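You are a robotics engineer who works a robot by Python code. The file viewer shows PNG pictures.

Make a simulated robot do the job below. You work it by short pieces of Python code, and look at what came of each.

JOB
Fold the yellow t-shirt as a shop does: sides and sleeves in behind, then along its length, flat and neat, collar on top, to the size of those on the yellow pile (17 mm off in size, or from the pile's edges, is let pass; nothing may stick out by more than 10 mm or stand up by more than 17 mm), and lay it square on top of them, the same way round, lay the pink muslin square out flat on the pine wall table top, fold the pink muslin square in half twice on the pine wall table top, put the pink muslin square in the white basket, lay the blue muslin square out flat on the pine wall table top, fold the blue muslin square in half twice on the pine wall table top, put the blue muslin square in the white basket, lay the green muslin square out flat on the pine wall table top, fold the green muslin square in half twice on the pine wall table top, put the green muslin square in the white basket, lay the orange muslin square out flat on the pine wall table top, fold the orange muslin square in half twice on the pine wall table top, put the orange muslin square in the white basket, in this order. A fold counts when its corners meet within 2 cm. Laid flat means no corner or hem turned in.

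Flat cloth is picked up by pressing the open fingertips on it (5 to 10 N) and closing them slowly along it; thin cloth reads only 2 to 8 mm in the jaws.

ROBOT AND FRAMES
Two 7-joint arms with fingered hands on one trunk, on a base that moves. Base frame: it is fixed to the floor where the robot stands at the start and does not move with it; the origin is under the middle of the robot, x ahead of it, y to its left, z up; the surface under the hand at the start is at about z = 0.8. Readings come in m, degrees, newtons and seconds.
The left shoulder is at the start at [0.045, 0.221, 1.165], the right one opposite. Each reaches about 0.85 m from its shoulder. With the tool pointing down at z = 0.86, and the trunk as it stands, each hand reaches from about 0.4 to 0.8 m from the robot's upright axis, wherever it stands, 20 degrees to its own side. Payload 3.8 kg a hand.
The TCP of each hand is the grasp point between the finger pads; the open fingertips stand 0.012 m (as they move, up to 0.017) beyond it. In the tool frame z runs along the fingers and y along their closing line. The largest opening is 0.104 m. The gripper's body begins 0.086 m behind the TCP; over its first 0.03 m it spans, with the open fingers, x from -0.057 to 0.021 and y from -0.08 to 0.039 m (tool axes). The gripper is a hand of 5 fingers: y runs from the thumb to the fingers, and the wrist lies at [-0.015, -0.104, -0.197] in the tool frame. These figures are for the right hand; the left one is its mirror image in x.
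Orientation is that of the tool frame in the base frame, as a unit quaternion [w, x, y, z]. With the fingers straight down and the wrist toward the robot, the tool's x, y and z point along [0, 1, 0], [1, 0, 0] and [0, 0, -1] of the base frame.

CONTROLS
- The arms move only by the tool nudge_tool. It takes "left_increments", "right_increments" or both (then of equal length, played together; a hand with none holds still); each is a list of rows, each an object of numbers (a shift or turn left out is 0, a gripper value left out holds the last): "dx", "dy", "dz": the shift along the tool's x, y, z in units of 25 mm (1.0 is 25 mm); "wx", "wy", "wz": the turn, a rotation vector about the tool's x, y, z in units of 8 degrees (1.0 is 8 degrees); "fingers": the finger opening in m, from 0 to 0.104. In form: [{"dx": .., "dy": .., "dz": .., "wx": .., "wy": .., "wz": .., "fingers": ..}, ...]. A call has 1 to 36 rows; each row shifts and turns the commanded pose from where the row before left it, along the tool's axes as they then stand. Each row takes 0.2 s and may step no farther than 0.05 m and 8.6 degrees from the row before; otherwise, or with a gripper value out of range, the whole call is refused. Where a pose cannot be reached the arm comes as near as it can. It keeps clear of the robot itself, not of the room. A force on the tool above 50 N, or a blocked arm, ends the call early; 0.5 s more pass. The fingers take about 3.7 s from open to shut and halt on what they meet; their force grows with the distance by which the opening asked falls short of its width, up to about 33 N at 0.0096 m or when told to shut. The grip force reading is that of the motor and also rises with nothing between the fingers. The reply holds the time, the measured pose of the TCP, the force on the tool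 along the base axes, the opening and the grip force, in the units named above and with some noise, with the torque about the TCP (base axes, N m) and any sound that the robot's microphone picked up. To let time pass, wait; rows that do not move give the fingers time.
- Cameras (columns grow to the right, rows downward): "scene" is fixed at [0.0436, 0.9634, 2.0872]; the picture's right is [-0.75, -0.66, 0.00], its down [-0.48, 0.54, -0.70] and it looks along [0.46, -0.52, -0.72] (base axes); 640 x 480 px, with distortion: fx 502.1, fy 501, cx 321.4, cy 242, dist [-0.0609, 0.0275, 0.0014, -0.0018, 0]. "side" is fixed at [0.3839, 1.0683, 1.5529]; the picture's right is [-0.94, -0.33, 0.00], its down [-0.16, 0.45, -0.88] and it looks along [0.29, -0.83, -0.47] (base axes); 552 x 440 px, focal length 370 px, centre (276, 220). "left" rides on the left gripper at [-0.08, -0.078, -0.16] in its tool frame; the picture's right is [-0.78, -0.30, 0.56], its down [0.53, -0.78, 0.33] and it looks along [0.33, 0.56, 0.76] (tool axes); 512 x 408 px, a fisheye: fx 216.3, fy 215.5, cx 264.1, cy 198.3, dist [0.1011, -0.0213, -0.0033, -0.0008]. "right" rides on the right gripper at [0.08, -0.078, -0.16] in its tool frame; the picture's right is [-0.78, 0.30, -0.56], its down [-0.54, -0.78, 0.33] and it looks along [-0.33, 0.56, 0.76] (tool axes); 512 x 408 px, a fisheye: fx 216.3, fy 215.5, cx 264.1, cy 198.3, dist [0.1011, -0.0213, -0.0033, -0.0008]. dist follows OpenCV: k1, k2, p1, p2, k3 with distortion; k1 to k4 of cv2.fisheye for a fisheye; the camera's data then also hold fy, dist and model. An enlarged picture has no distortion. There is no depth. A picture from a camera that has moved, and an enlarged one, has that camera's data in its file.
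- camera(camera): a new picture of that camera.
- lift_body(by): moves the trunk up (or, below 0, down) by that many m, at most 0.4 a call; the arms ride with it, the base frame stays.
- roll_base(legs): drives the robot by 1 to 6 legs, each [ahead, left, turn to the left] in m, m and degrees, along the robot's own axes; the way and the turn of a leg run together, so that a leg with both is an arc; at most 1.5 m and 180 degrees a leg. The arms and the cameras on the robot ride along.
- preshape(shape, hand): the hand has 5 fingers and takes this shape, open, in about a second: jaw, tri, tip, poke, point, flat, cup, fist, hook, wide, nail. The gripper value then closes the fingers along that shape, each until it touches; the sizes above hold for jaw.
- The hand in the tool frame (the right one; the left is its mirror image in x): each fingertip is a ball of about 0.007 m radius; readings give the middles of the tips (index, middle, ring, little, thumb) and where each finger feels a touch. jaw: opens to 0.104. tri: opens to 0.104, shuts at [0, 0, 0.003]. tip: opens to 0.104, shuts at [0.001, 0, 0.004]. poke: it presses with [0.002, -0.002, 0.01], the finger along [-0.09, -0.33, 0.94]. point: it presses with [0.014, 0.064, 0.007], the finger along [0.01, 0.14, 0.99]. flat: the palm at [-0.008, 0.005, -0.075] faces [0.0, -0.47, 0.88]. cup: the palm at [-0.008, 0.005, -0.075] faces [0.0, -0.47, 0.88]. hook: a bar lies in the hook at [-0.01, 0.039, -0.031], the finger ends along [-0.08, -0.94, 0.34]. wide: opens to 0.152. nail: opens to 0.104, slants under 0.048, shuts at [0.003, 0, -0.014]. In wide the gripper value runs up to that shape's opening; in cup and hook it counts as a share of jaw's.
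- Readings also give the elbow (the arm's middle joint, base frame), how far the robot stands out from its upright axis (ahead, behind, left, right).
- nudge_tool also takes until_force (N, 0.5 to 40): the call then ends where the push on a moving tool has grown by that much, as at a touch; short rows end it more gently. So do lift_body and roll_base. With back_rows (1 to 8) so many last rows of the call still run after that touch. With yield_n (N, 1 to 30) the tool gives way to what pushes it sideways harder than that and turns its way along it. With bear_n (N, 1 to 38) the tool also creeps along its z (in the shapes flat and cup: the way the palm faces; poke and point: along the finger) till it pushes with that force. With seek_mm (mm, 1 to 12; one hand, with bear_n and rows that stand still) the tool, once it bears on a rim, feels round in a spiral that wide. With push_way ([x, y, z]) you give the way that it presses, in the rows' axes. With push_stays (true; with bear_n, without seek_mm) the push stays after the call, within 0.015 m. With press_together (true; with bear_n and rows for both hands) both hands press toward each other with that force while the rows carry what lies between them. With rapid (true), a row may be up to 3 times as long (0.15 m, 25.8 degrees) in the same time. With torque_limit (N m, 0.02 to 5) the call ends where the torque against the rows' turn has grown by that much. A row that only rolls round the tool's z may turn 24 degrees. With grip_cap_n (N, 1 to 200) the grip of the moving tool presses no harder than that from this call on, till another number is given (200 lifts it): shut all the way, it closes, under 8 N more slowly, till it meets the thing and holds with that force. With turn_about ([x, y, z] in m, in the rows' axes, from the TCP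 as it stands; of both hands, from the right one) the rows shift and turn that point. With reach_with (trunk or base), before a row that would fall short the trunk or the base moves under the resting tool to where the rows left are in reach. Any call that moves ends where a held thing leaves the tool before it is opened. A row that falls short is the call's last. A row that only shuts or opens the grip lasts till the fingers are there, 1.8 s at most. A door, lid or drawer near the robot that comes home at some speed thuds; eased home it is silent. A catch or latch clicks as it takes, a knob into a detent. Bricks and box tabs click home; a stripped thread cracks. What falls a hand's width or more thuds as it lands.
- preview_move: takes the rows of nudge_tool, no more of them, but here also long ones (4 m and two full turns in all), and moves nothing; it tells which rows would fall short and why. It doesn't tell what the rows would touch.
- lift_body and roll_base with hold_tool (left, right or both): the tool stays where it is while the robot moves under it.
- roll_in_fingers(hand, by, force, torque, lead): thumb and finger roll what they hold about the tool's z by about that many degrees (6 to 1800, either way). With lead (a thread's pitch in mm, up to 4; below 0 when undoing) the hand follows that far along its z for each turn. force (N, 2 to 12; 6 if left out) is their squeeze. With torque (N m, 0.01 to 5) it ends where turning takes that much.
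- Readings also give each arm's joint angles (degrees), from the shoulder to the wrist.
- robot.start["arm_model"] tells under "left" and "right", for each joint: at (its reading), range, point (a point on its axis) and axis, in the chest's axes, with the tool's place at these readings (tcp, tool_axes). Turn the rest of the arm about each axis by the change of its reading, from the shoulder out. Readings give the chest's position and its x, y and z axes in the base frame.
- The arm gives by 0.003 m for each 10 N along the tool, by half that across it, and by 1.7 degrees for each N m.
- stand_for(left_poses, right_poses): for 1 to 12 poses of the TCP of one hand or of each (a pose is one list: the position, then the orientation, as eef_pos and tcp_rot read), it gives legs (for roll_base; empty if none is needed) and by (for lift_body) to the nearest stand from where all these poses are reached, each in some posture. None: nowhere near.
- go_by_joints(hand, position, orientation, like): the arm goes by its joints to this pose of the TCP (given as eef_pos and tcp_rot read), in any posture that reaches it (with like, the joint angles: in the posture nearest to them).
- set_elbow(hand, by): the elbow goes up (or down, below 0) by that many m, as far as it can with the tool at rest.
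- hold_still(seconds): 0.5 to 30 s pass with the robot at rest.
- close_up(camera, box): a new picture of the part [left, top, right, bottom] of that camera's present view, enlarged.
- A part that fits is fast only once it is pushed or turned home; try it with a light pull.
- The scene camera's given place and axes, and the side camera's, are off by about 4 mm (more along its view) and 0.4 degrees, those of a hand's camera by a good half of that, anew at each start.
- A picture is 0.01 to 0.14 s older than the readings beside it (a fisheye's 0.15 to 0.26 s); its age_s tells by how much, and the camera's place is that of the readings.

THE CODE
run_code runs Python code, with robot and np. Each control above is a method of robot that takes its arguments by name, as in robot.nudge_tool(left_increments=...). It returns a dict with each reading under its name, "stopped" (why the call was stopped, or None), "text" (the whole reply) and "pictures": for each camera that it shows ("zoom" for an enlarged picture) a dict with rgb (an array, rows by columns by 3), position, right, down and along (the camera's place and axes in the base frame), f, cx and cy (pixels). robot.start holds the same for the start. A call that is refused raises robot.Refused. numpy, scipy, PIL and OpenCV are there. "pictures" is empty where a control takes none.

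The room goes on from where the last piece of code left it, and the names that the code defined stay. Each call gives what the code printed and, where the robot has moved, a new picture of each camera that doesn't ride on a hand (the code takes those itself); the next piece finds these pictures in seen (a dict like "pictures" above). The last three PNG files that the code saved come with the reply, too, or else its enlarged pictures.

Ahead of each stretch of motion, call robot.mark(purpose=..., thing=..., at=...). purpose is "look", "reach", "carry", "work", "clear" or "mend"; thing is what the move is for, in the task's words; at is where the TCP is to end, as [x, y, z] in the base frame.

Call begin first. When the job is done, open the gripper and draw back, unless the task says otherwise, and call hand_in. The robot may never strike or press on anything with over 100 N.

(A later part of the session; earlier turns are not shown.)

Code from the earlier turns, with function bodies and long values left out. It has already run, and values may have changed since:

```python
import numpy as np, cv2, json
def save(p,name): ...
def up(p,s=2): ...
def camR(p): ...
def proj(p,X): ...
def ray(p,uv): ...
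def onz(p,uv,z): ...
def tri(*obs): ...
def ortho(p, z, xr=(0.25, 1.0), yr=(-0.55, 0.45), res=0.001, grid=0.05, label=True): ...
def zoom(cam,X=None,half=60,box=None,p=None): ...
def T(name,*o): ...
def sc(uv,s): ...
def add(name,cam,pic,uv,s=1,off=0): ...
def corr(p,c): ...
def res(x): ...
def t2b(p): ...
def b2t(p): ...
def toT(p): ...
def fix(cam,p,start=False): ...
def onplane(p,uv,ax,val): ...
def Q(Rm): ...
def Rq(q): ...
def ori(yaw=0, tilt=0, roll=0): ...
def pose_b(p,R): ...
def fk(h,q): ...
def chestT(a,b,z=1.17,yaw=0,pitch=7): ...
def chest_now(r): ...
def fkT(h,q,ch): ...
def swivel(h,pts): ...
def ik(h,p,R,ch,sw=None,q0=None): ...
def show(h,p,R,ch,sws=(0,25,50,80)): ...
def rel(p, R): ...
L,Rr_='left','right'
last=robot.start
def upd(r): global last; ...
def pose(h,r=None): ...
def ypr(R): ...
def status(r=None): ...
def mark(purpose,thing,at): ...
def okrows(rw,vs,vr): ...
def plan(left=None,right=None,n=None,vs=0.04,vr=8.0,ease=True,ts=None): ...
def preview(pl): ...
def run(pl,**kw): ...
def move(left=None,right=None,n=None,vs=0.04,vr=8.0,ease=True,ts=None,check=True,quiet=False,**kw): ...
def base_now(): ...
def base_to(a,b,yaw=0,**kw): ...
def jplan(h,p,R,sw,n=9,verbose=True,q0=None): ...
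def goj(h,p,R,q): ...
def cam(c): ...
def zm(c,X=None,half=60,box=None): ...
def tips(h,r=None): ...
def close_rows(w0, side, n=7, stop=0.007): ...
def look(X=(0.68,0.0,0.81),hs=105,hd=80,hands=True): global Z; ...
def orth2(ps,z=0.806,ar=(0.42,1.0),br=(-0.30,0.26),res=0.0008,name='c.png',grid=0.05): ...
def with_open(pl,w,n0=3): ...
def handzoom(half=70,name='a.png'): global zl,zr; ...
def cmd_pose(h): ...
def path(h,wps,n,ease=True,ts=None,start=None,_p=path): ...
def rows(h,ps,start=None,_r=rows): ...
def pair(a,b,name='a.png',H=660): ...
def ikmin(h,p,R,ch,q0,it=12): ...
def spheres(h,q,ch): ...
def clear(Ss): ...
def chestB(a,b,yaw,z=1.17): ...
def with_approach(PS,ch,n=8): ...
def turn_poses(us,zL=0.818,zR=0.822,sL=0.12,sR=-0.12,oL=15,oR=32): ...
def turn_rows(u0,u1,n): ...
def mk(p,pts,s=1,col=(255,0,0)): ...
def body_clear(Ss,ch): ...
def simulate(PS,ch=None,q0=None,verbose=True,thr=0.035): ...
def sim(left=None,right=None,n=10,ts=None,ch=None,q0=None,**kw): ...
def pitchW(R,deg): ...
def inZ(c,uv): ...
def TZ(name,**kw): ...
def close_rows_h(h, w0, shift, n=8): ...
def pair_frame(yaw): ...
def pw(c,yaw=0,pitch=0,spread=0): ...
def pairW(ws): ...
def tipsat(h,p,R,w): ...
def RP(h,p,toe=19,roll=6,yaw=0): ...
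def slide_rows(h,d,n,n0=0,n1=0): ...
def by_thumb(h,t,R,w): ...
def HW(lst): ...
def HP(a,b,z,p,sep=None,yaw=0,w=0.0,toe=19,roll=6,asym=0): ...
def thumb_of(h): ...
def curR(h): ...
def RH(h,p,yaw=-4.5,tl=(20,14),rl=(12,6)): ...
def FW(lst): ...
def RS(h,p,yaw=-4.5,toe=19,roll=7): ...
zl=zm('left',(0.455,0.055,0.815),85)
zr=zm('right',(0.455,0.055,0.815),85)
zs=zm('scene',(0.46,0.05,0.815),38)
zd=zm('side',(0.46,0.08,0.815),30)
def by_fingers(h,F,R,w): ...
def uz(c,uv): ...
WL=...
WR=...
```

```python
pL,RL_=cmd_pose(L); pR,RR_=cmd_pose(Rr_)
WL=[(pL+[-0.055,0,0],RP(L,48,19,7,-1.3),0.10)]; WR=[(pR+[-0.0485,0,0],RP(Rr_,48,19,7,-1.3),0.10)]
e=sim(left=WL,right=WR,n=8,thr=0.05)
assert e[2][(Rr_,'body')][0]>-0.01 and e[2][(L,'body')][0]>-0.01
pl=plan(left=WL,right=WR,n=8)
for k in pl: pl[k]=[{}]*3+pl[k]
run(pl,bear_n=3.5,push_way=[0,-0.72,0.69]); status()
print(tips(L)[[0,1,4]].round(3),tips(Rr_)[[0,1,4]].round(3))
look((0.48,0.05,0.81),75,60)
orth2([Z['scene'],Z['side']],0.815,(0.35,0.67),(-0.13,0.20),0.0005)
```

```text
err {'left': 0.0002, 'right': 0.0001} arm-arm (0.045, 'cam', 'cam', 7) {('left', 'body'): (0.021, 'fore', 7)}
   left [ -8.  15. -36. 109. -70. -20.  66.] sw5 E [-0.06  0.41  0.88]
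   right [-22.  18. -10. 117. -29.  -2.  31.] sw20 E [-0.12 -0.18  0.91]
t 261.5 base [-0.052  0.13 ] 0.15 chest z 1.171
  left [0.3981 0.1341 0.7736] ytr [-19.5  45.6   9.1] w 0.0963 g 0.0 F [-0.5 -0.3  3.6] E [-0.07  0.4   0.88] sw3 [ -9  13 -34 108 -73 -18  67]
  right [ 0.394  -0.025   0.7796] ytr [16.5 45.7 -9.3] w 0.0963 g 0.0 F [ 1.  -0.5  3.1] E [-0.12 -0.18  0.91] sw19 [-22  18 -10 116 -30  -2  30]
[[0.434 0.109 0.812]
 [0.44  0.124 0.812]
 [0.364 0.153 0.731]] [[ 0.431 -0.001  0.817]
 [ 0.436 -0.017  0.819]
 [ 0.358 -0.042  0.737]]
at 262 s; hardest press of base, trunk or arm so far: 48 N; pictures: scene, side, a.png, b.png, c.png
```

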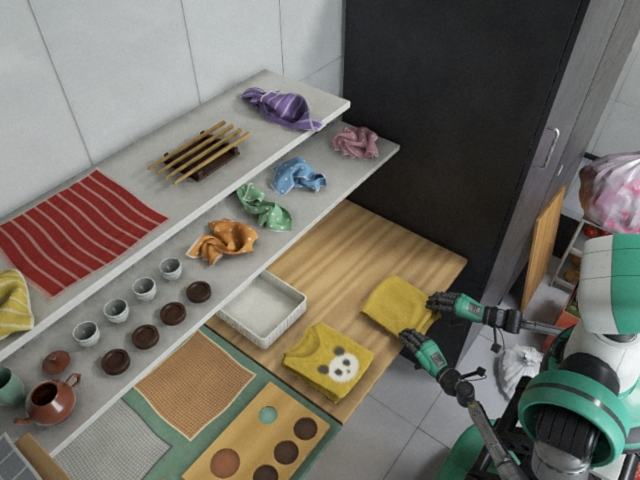

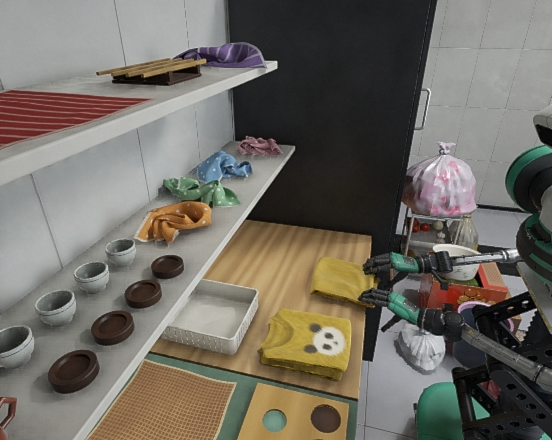

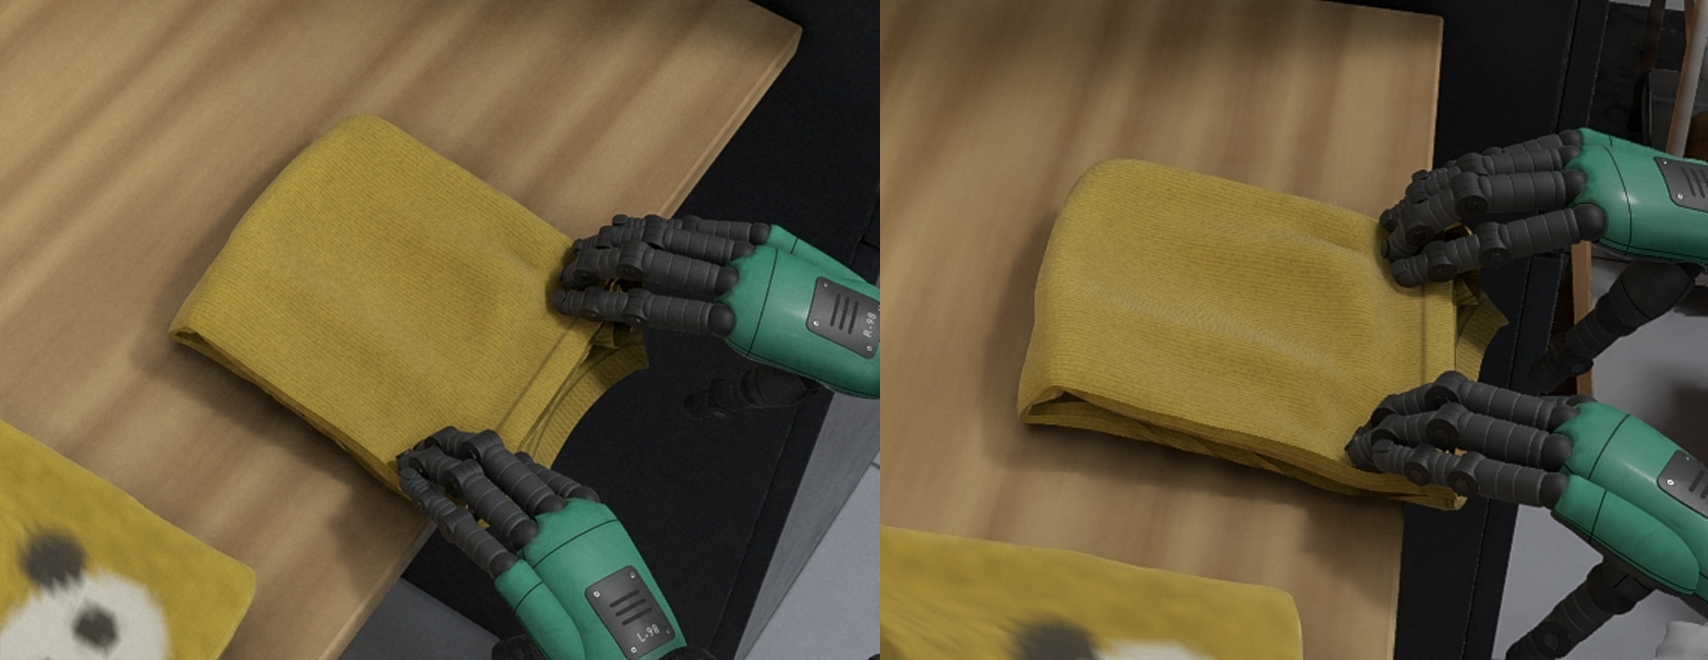

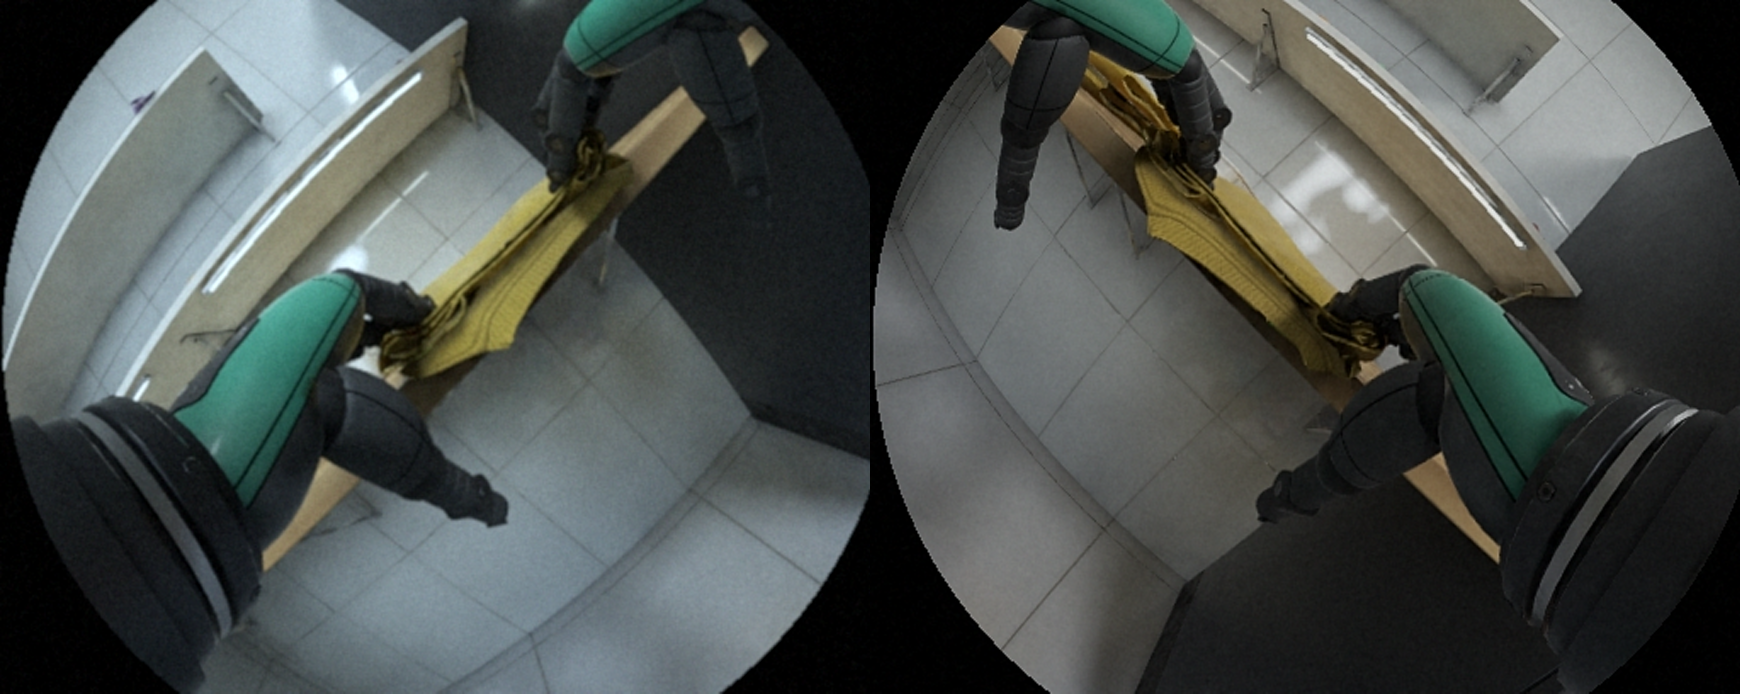

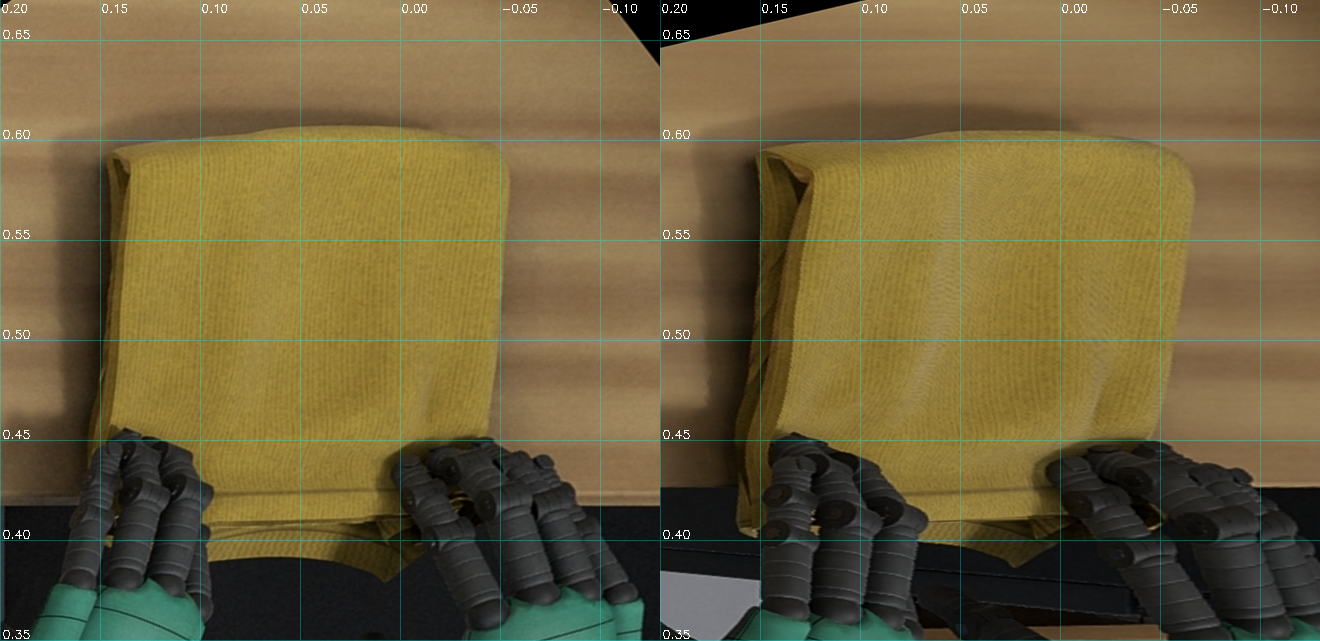

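```python
def RQ(h,p): return RP(h,p,19,7,-1.0)
def scoop(h):
    s=1 if h==L else -1; b0=0.123 if h==L else -0.010; dz=0 if h==L else 0.003
    return [by_thumb(h,(0.372,b0+s*0.026,0.752+dz),RQ(h,49),0.09),by_thumb(h,(0.404,b0+s*0.014,0.770+dz),RQ(h,50),0.07),by_thumb(h,(0.413,b0+s*0.004,0.795+dz),RQ(h,50),0.036),
            by_thumb(h,(0.418,b0,0.807+dz),RQ(h,48),0.014)]
WL,WR=scoop(L),scoop(Rr_)
for w in WL: print(w[0].round(3),tipsat(L,*w)[[0,1,4]].tolist())
e=sim(left=WL,right=WR,n=12,thr=0.05)
e2=sim(left=[((0.44,0.12,0.87),RQ(L,42),0),((0.50,0.12,0.97),RQ(L,22),0),((0.56,0.12,1.06),RQ(L,8),0)],right=[((0.44,-0.007,0.87),RQ(Rr_,42),0),((0.50,-0.007,0.97),RQ(Rr_,22),0),((0.56,-0.007,1.06),RQ(Rr_,8),0)],n=14,q0=e[3],thr=0.05)
```

```text
[0.403 0.131 0.791] [[0.436, 0.108, 0.825], [0.441, 0.124, 0.827], [0.372, 0.149, 0.752]]
[0.428 0.123 0.802] [[0.455, 0.103, 0.829], [0.46, 0.118, 0.832], [0.404, 0.137, 0.77]]
[0.427 0.119 0.815] [[0.443, 0.104, 0.83], [0.449, 0.12, 0.832], [0.413, 0.127, 0.795]]
[0.426 0.118 0.819] [[0.436, 0.107, 0.825], [0.441, 0.123, 0.828], [0.418, 0.123, 0.807]]
err {'left': 0.0002, 'right': 0.0001} arm-arm (0.011, 'cam', 'cam', 11) {('left', 'body'): (0.018, 'fore', 0)}
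   left [  0.  16. -39. 111. -53. -28.  52.] sw11 E [-0.02  0.41  0.88]
   right [-14.  23. -16. 120. -25. -13.  32.] sw24 E [-0.08 -0.2   0.9 ]
err {'left': 0.0001, 'right': 0} arm-arm (0.013, 'cam', 'cam', 0) {('left', 'body'): (0.047, 'fore', 0)}
   left [ 64.   2. -29.  87.  24. -91.  18.] sw25 E [0.25 0.35 1.03]
   right [ 64.  28. -29.  95.  46. -86.  18.] sw40 E [ 0.22 -0.22  1.04]
at 262 s; hardest press of base, trunk or arm so far: 48 N; pictures: none, as the robot has not moved
```

```python
mark('reach','shoulder corners of the folded yellow t-shirt',(0.426,0.056,0.82))
pl=plan(left=WL[:3],right=WR[:3],n=13,ease=False,ts=[0.23,0.55,1.0])
print(preview(pl)); run(pl); status()
look((0.45,0.05,0.81),55,45)
```

```text
every row is in reach
t 264.9 base [-0.052  0.13 ] 0.15 chest z 1.171
  left [0.4271 0.1183 0.8159] ytr [-18.8  47.1  10. ] w 0.0378 g 0.1 F [-1.3  0.1  0.1] E [-0.03  0.4   0.88] sw8 [ -2  14 -38 110 -59 -24  55]
  right [ 0.4271 -0.0055  0.8183] ytr [16.8 46.9 -9.3] w 0.0294 g 2.9 F [-3.3 -0.4 -0.4] E [-0.08 -0.19  0.9 ] sw21 [-15  21 -14 118 -27 -10  31]
at 265 s; hardest press of base, trunk or arm so far: 48 N; pictures: scene, side, a.png, b.png
```

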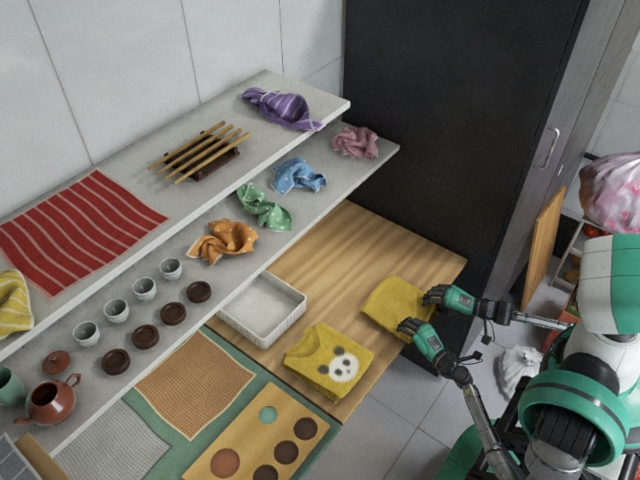

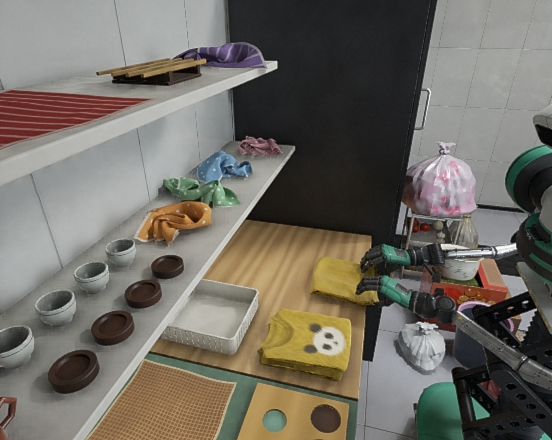

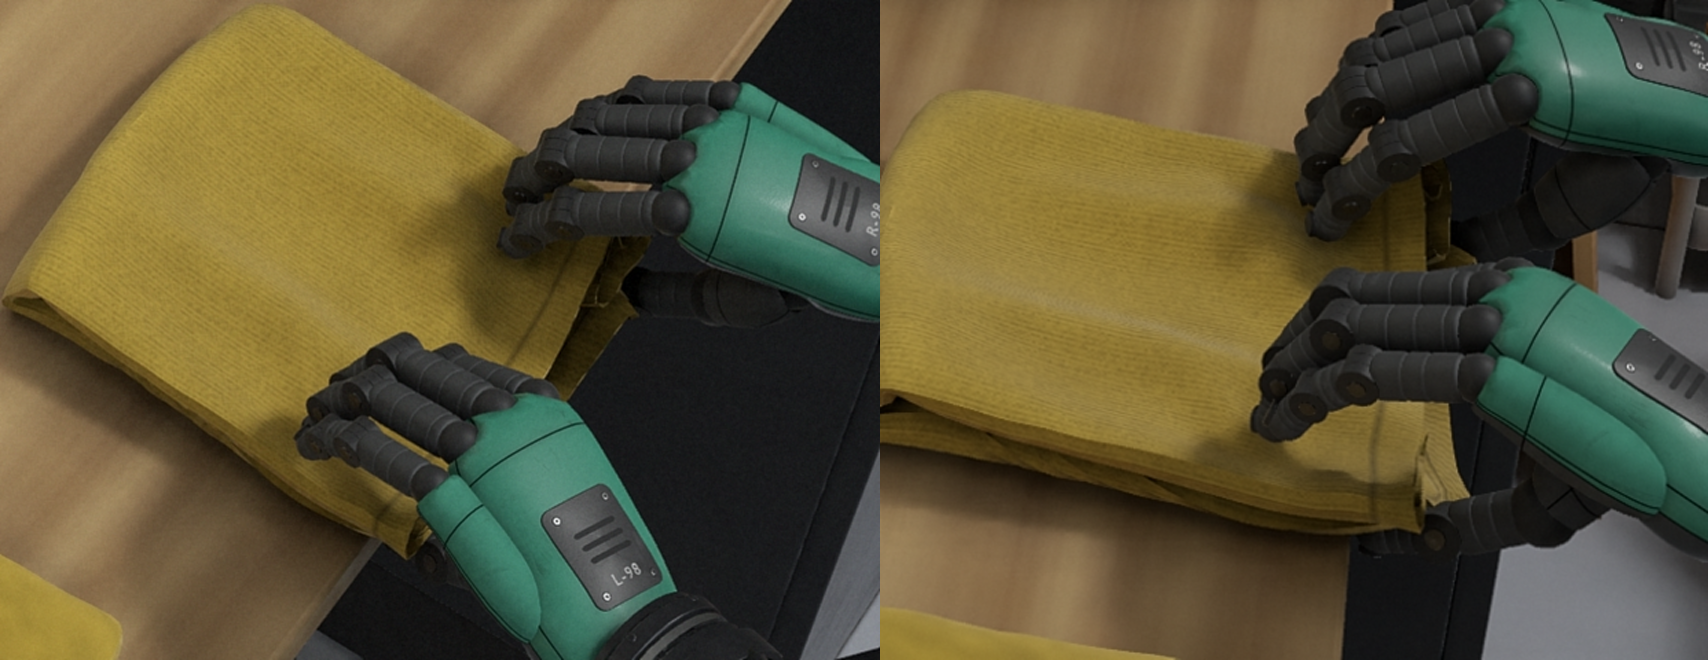

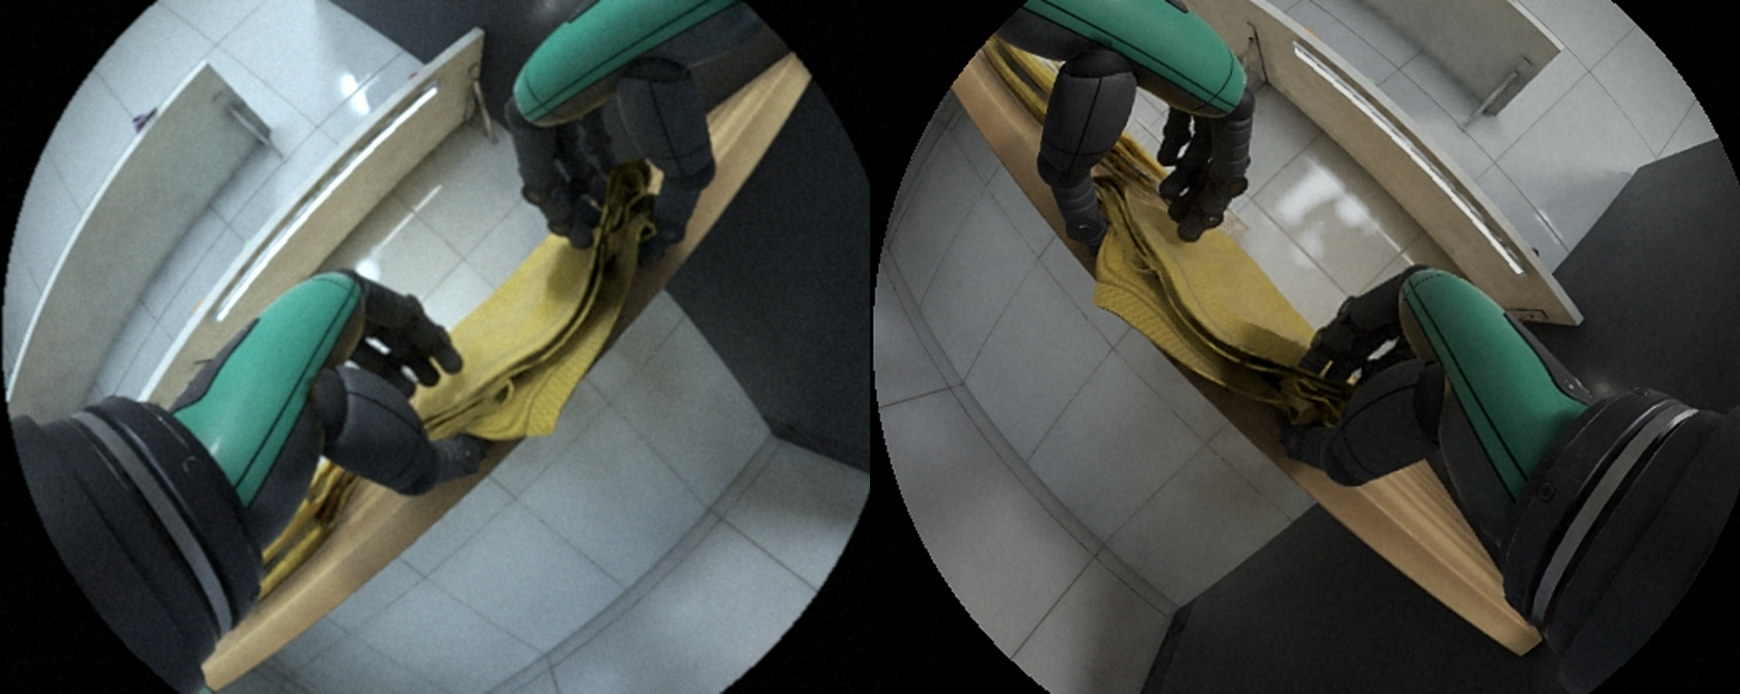

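```python
print(tips(L)[[0,1,4]].round(3),tips(Rr_)[[0,1,4]].round(3))
z1=zm('left',(0.405,-0.008,0.808),38); z2=zm('right',(0.405,-0.008,0.808),45)
save(np.hstack([up(z1,1.6),up(z2,1.6)]),'a.png')
z3=zm('scene',(0.405,-0.008,0.808),22); z4=zm('right',(0.405,0.12,0.808),45)
save(np.hstack([up(z3,1.3),cv2.resize(z4['rgb'],(783,624))]),'b.png')
```

```text
[[0.443 0.104 0.829]
 [0.449 0.119 0.833]
 [0.414 0.126 0.795]] [[ 0.439  0.006  0.829]
 [ 0.445 -0.009  0.833]
 [ 0.416 -0.009  0.803]]
at 265 s; hardest press of base, trunk or arm so far: 48 N; pictures: a.png, b.png
```

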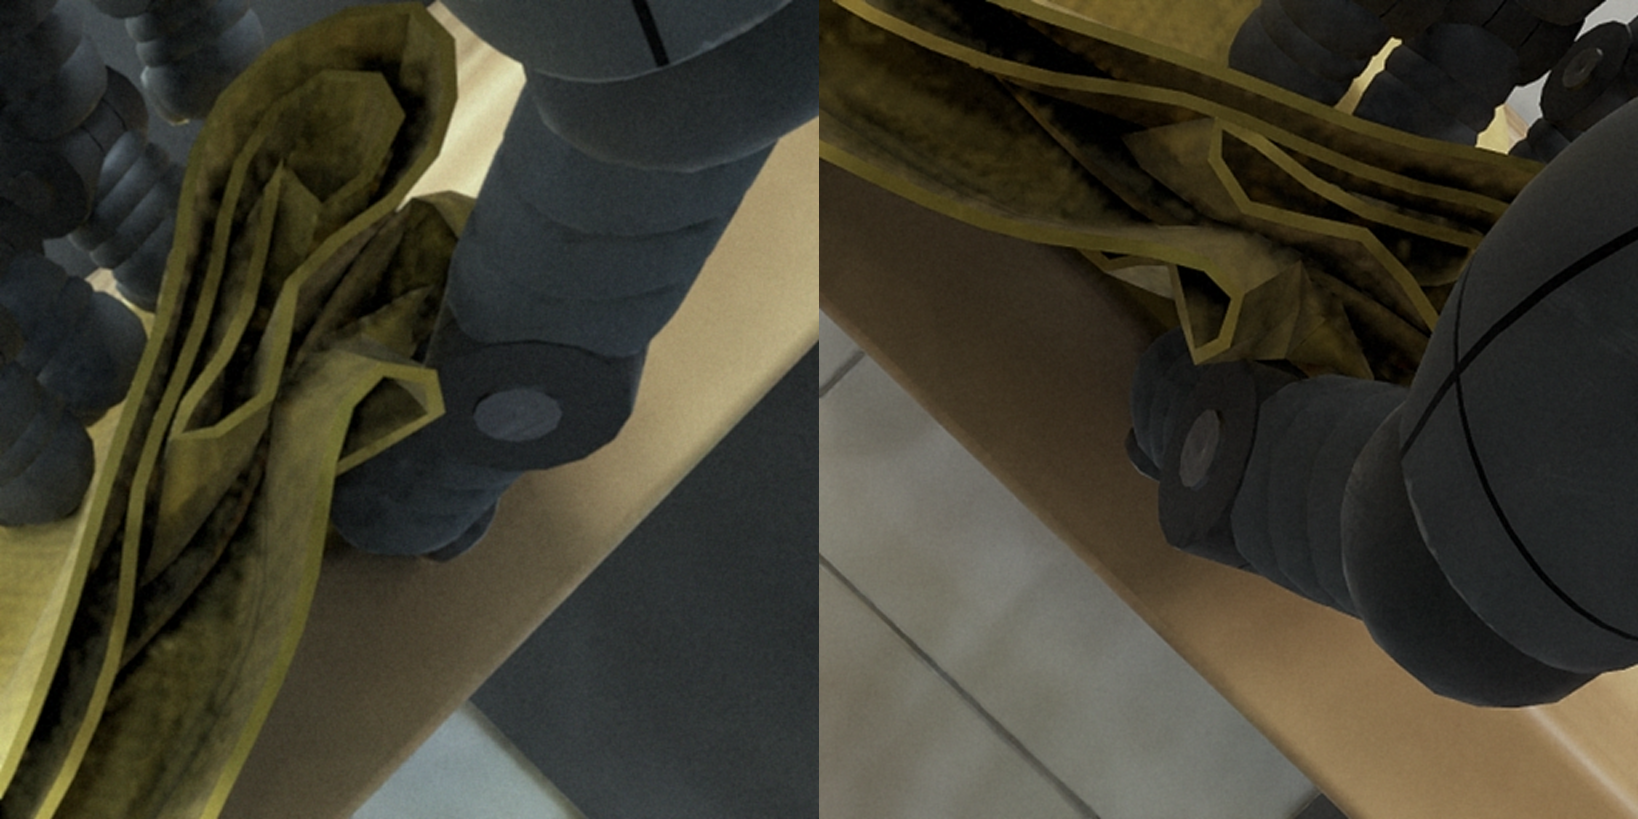

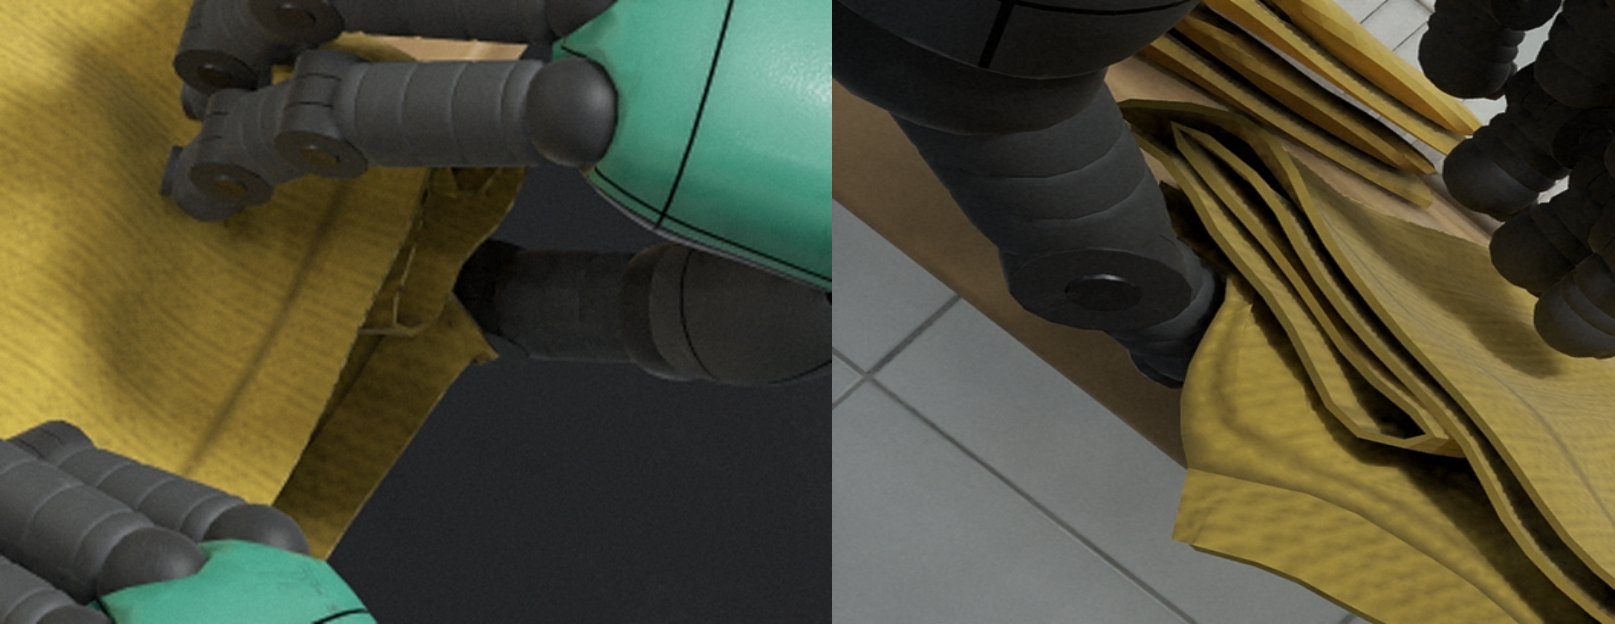

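```python
WL=[by_thumb(L,(0.414,0.124,0.806),RQ(L,49),0.024),by_thumb(L,(0.420,0.122,0.811),RQ(L,47),0.010)]
WR=[by_thumb(Rr_,(0.413,-0.011,0.812),RQ(Rr_,49),0.022),by_thumb(Rr_,(0.419,-0.010,0.815),RQ(Rr_,47),0.010)]
WL[1]=(WL[1][0],WL[1][1],0.004); WR[1]=(WR[1][0],WR[1][1],0.004)
pl=plan(left=WL,right=WR,n=6,ease=False,ts=[0.5,1.0])
for k in pl: pl[k]+=[{'fingers':0.0}]*3
run(pl,grip_cap_n=20); status(); print(tips(L)[[0,1,4]].round(3),tips(Rr_)[[0,1,4]].round(3))
look((0.47,0.05,0.81),65,52)
orth2([Z['scene'],Z['side']],0.815,(0.35,0.67),(-0.13,0.20),0.0005)
```

```text
t 268.6 base [-0.052  0.13 ] 0.15 chest z 1.171
  left [0.4268 0.1176 0.8207] ytr [-19.1  44.7   8.5] w 0.0 g 19.6 F [-1.2  0.1  0.7] E [-0.02  0.41  0.88] sw11 [  0  16 -39 112 -50 -29  50]
  right [ 0.4267 -0.0065  0.8256] ytr [17.2 44.7 -9. ] w 0.0059 g 20.4 F [ 0.1 -0.2  1. ] E [-0.08 -0.21  0.9 ] sw25 [-13  25 -16 121 -24 -15  31]
[[0.432 0.108 0.82 ]
 [0.438 0.125 0.822]
 [0.422 0.121 0.81 ]] [[ 0.435  0.003  0.83 ]
 [ 0.44  -0.014  0.832]
 [ 0.423 -0.008  0.818]]
at 269 s; hardest press of base, trunk or arm so far: 48 N; pictures: scene, side, a.png, b.png, c.png
```

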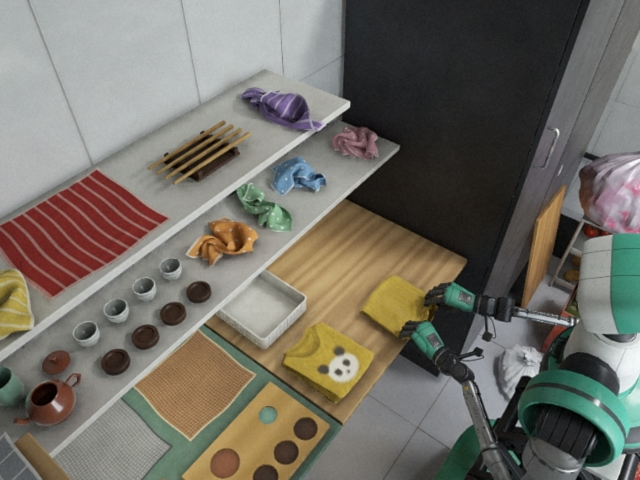

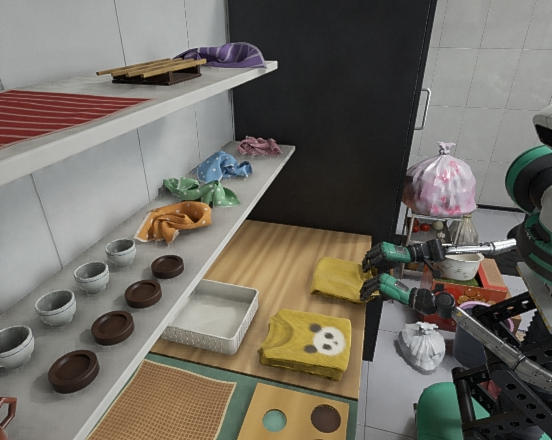

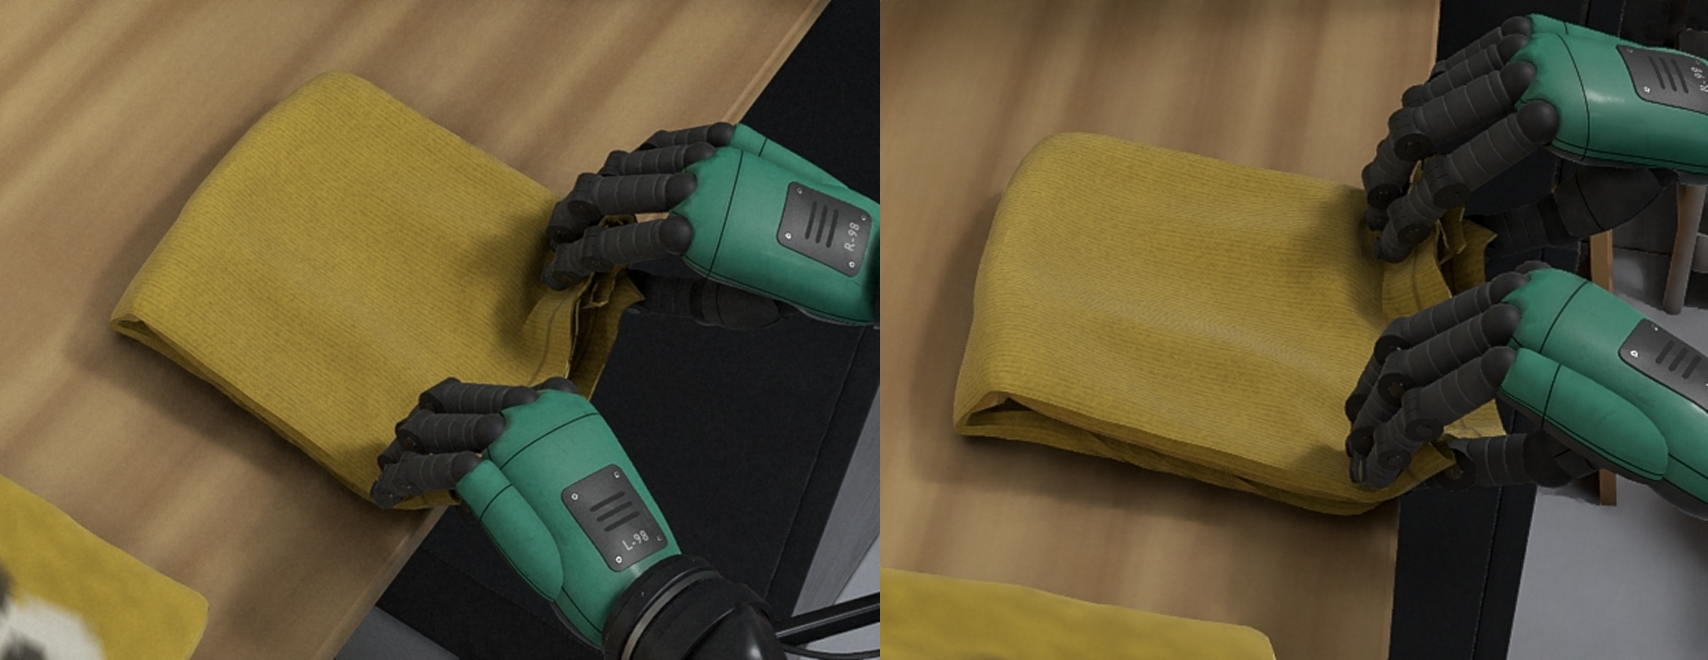

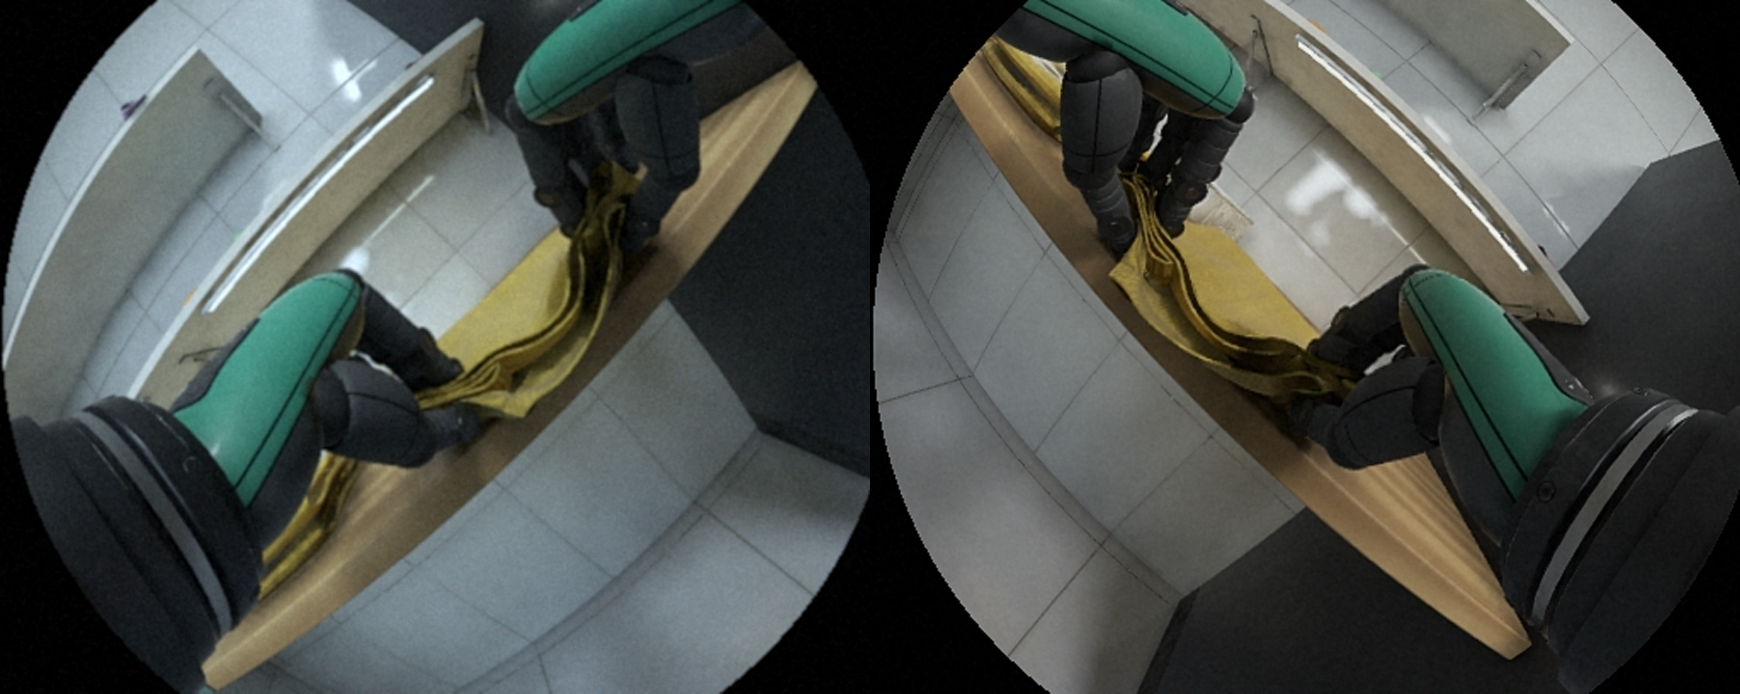

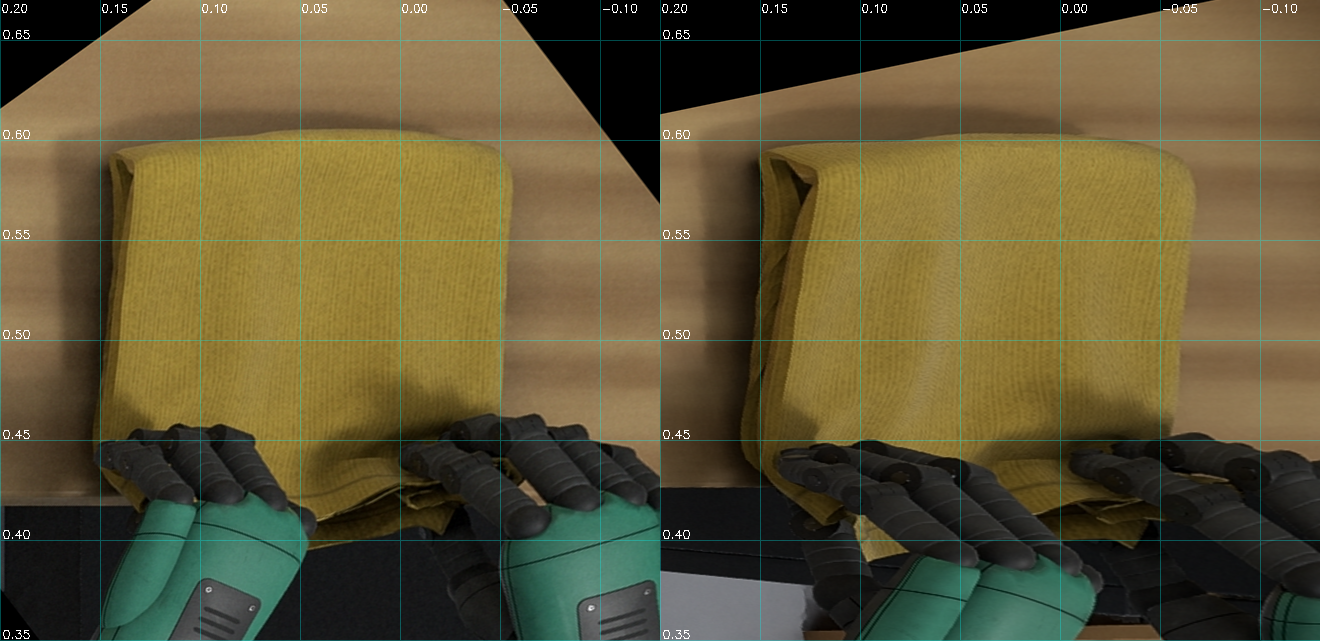

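```python
SEP=0.127
def HQ(lst):
    o=dict(left=[],right=[])
    for x in lst:
        a,b,z,p=x[:4]; sep=x[4] if len(x)>4 else SEP; w=x[5] if len(x)>5 else 0.0
        o['left'].append(((a,b+sep/2,z-0.0018),RP(L,p,19,7,0),w)); o['right'].append(((a,b-sep/2,z+0.0018),RP(Rr_,p,19,7,0),w))
    return o
W1=HQ([(0.432,0.058,0.88,42),(0.442,0.066,0.96,30),(0.448,0.085,1.025,22)])
e=sim(**W1,n=14,thr=0.05)
for ba in(-0.04,-0.02):
    ch=chestB(ba,0.388,0)
    e2=sim(**HQ([(0.452,0.343,1.0,18),(0.50,0.343,0.965,8),(0.56,0.343,0.91,-5),(0.60,0.343,0.872,-14),(0.622,0.343,0.856,-18)]),n=16,ch=ch,q0=e[3],thr=0.05)
```

```text
err {'left': 0, 'right': 0} arm-arm (0.012, 'cam', 'cam', 0) {('left', 'body'): (0.042, 'fore', 0)}
   left [ 37.  12. -30. 127.  10. -90.  21.] sw24 E [0.16 0.39 0.93]
   right [ 38.  36. -25. 132.  31. -81.  28.] sw43 E [ 0.14 -0.26  0.97]
err {'left': 0.0001, 'right': 0.0001} arm-arm (0.015, 'cam', 'cam', 15) {('left', 'basket'): (0.043, 'knuck', 15), ('left', 'pile'): (0.025, 'knuck', 15), ('right', 'basket'): (0.043, 'knuck', 15), ('right', 'pile'): (0.029, 'knuck', 15)}
   left [ 77.  -8. -22.  22.  30. -71.  -0.] sw18 E [0.28 0.56 1.09]
   right [ 72.   7. -35.  37.  47. -76.  -1.] sw34 E [0.28 0.15 1.06]
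err {'left': 0.0002, 'right': 0.0001} arm-arm (0.015, 'cam', 'cam', 15) {('left', 'basket'): (0.043, 'knuck', 15), ('left', 'pile'): (0.025, 'knuck', 15), ('right', 'basket'): (0.043, 'knuck', 15), ('right', 'pile'): (0.029, 'knuck', 15)}
   left [ 67.  -4. -23.  42.  29. -79.   5.] sw18 E [0.29 0.57 1.04]
   right [ 66.  11. -35.  50.  47. -80.   4.] sw35 E [0.28 0.13 1.04]
at 269 s; hardest press of base, trunk or arm so far: 48 N; pictures: none, as the robot has not moved
```

```python
mark('carry','folded yellow t-shirt to the yellow pile',(0.622,0.343,0.856))
W1=HQ([(0.430,0.058,0.88,43),(0.434,0.066,0.96,34),(0.435,0.085,1.025,28)])
e=sim(**W1,n=14,thr=0.05)
move(**W1,n=14)
base_to(-0.04,0.388,0)
look((0.52,0.343,0.90),95,95)
```

```text
err {'left': 0, 'right': 0} arm-arm (0.012, 'cam', 'cam', 0) {('left', 'body'): (0.041, 'fore', 0)}
   left [ 32.  14. -32. 132.   5. -85.  21.] sw24 E [0.13 0.4  0.92]
   right [ 31.  38. -24. 138.  24. -76.  29.] sw43 E [ 0.11 -0.26  0.96]
t 272.3 base [-0.052  0.13 ] 0.15 chest z 1.171
  left [0.4351 0.1484 1.0237] ytr [-20.2  26.1   2.6] w 0.0 g 19.6 F [-0.6 -0.1 -0.1] E [0.14 0.41 0.92] sw25 [ 33  14 -33 132   6 -85  22]
  right [0.4352 0.0225 1.0253] ytr [20.3 26.2 -2.8] w 0.0014 g 20.0 F [-0.  -0.4 -0.3] E [ 0.11 -0.26  0.96] sw42 [ 31  38 -24 138  24 -76  28]
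t 275.1 base [-0.043  0.387] -0.05 chest z 1.17
  left [0.4474 0.405  1.0232] ytr [-20.6  26.2   2.5] w 0.0 g 19.7 F [-0.7 -0.   0.1] E [0.15 0.66 0.92] sw25 [ 33  14 -33 132   6 -85  22]
  right [0.4471 0.2791 1.0257] ytr [20.  26.3 -2.8] w 0.0014 g 19.3 F [ 0.1 -0.3 -0.2] E [ 0.12 -0.    0.96] sw42 [ 31  38 -24 138  24 -76  28]
at 276 s; hardest press of base, trunk or arm so far: 48 N; pictures: scene, side, a.png, b.png
```

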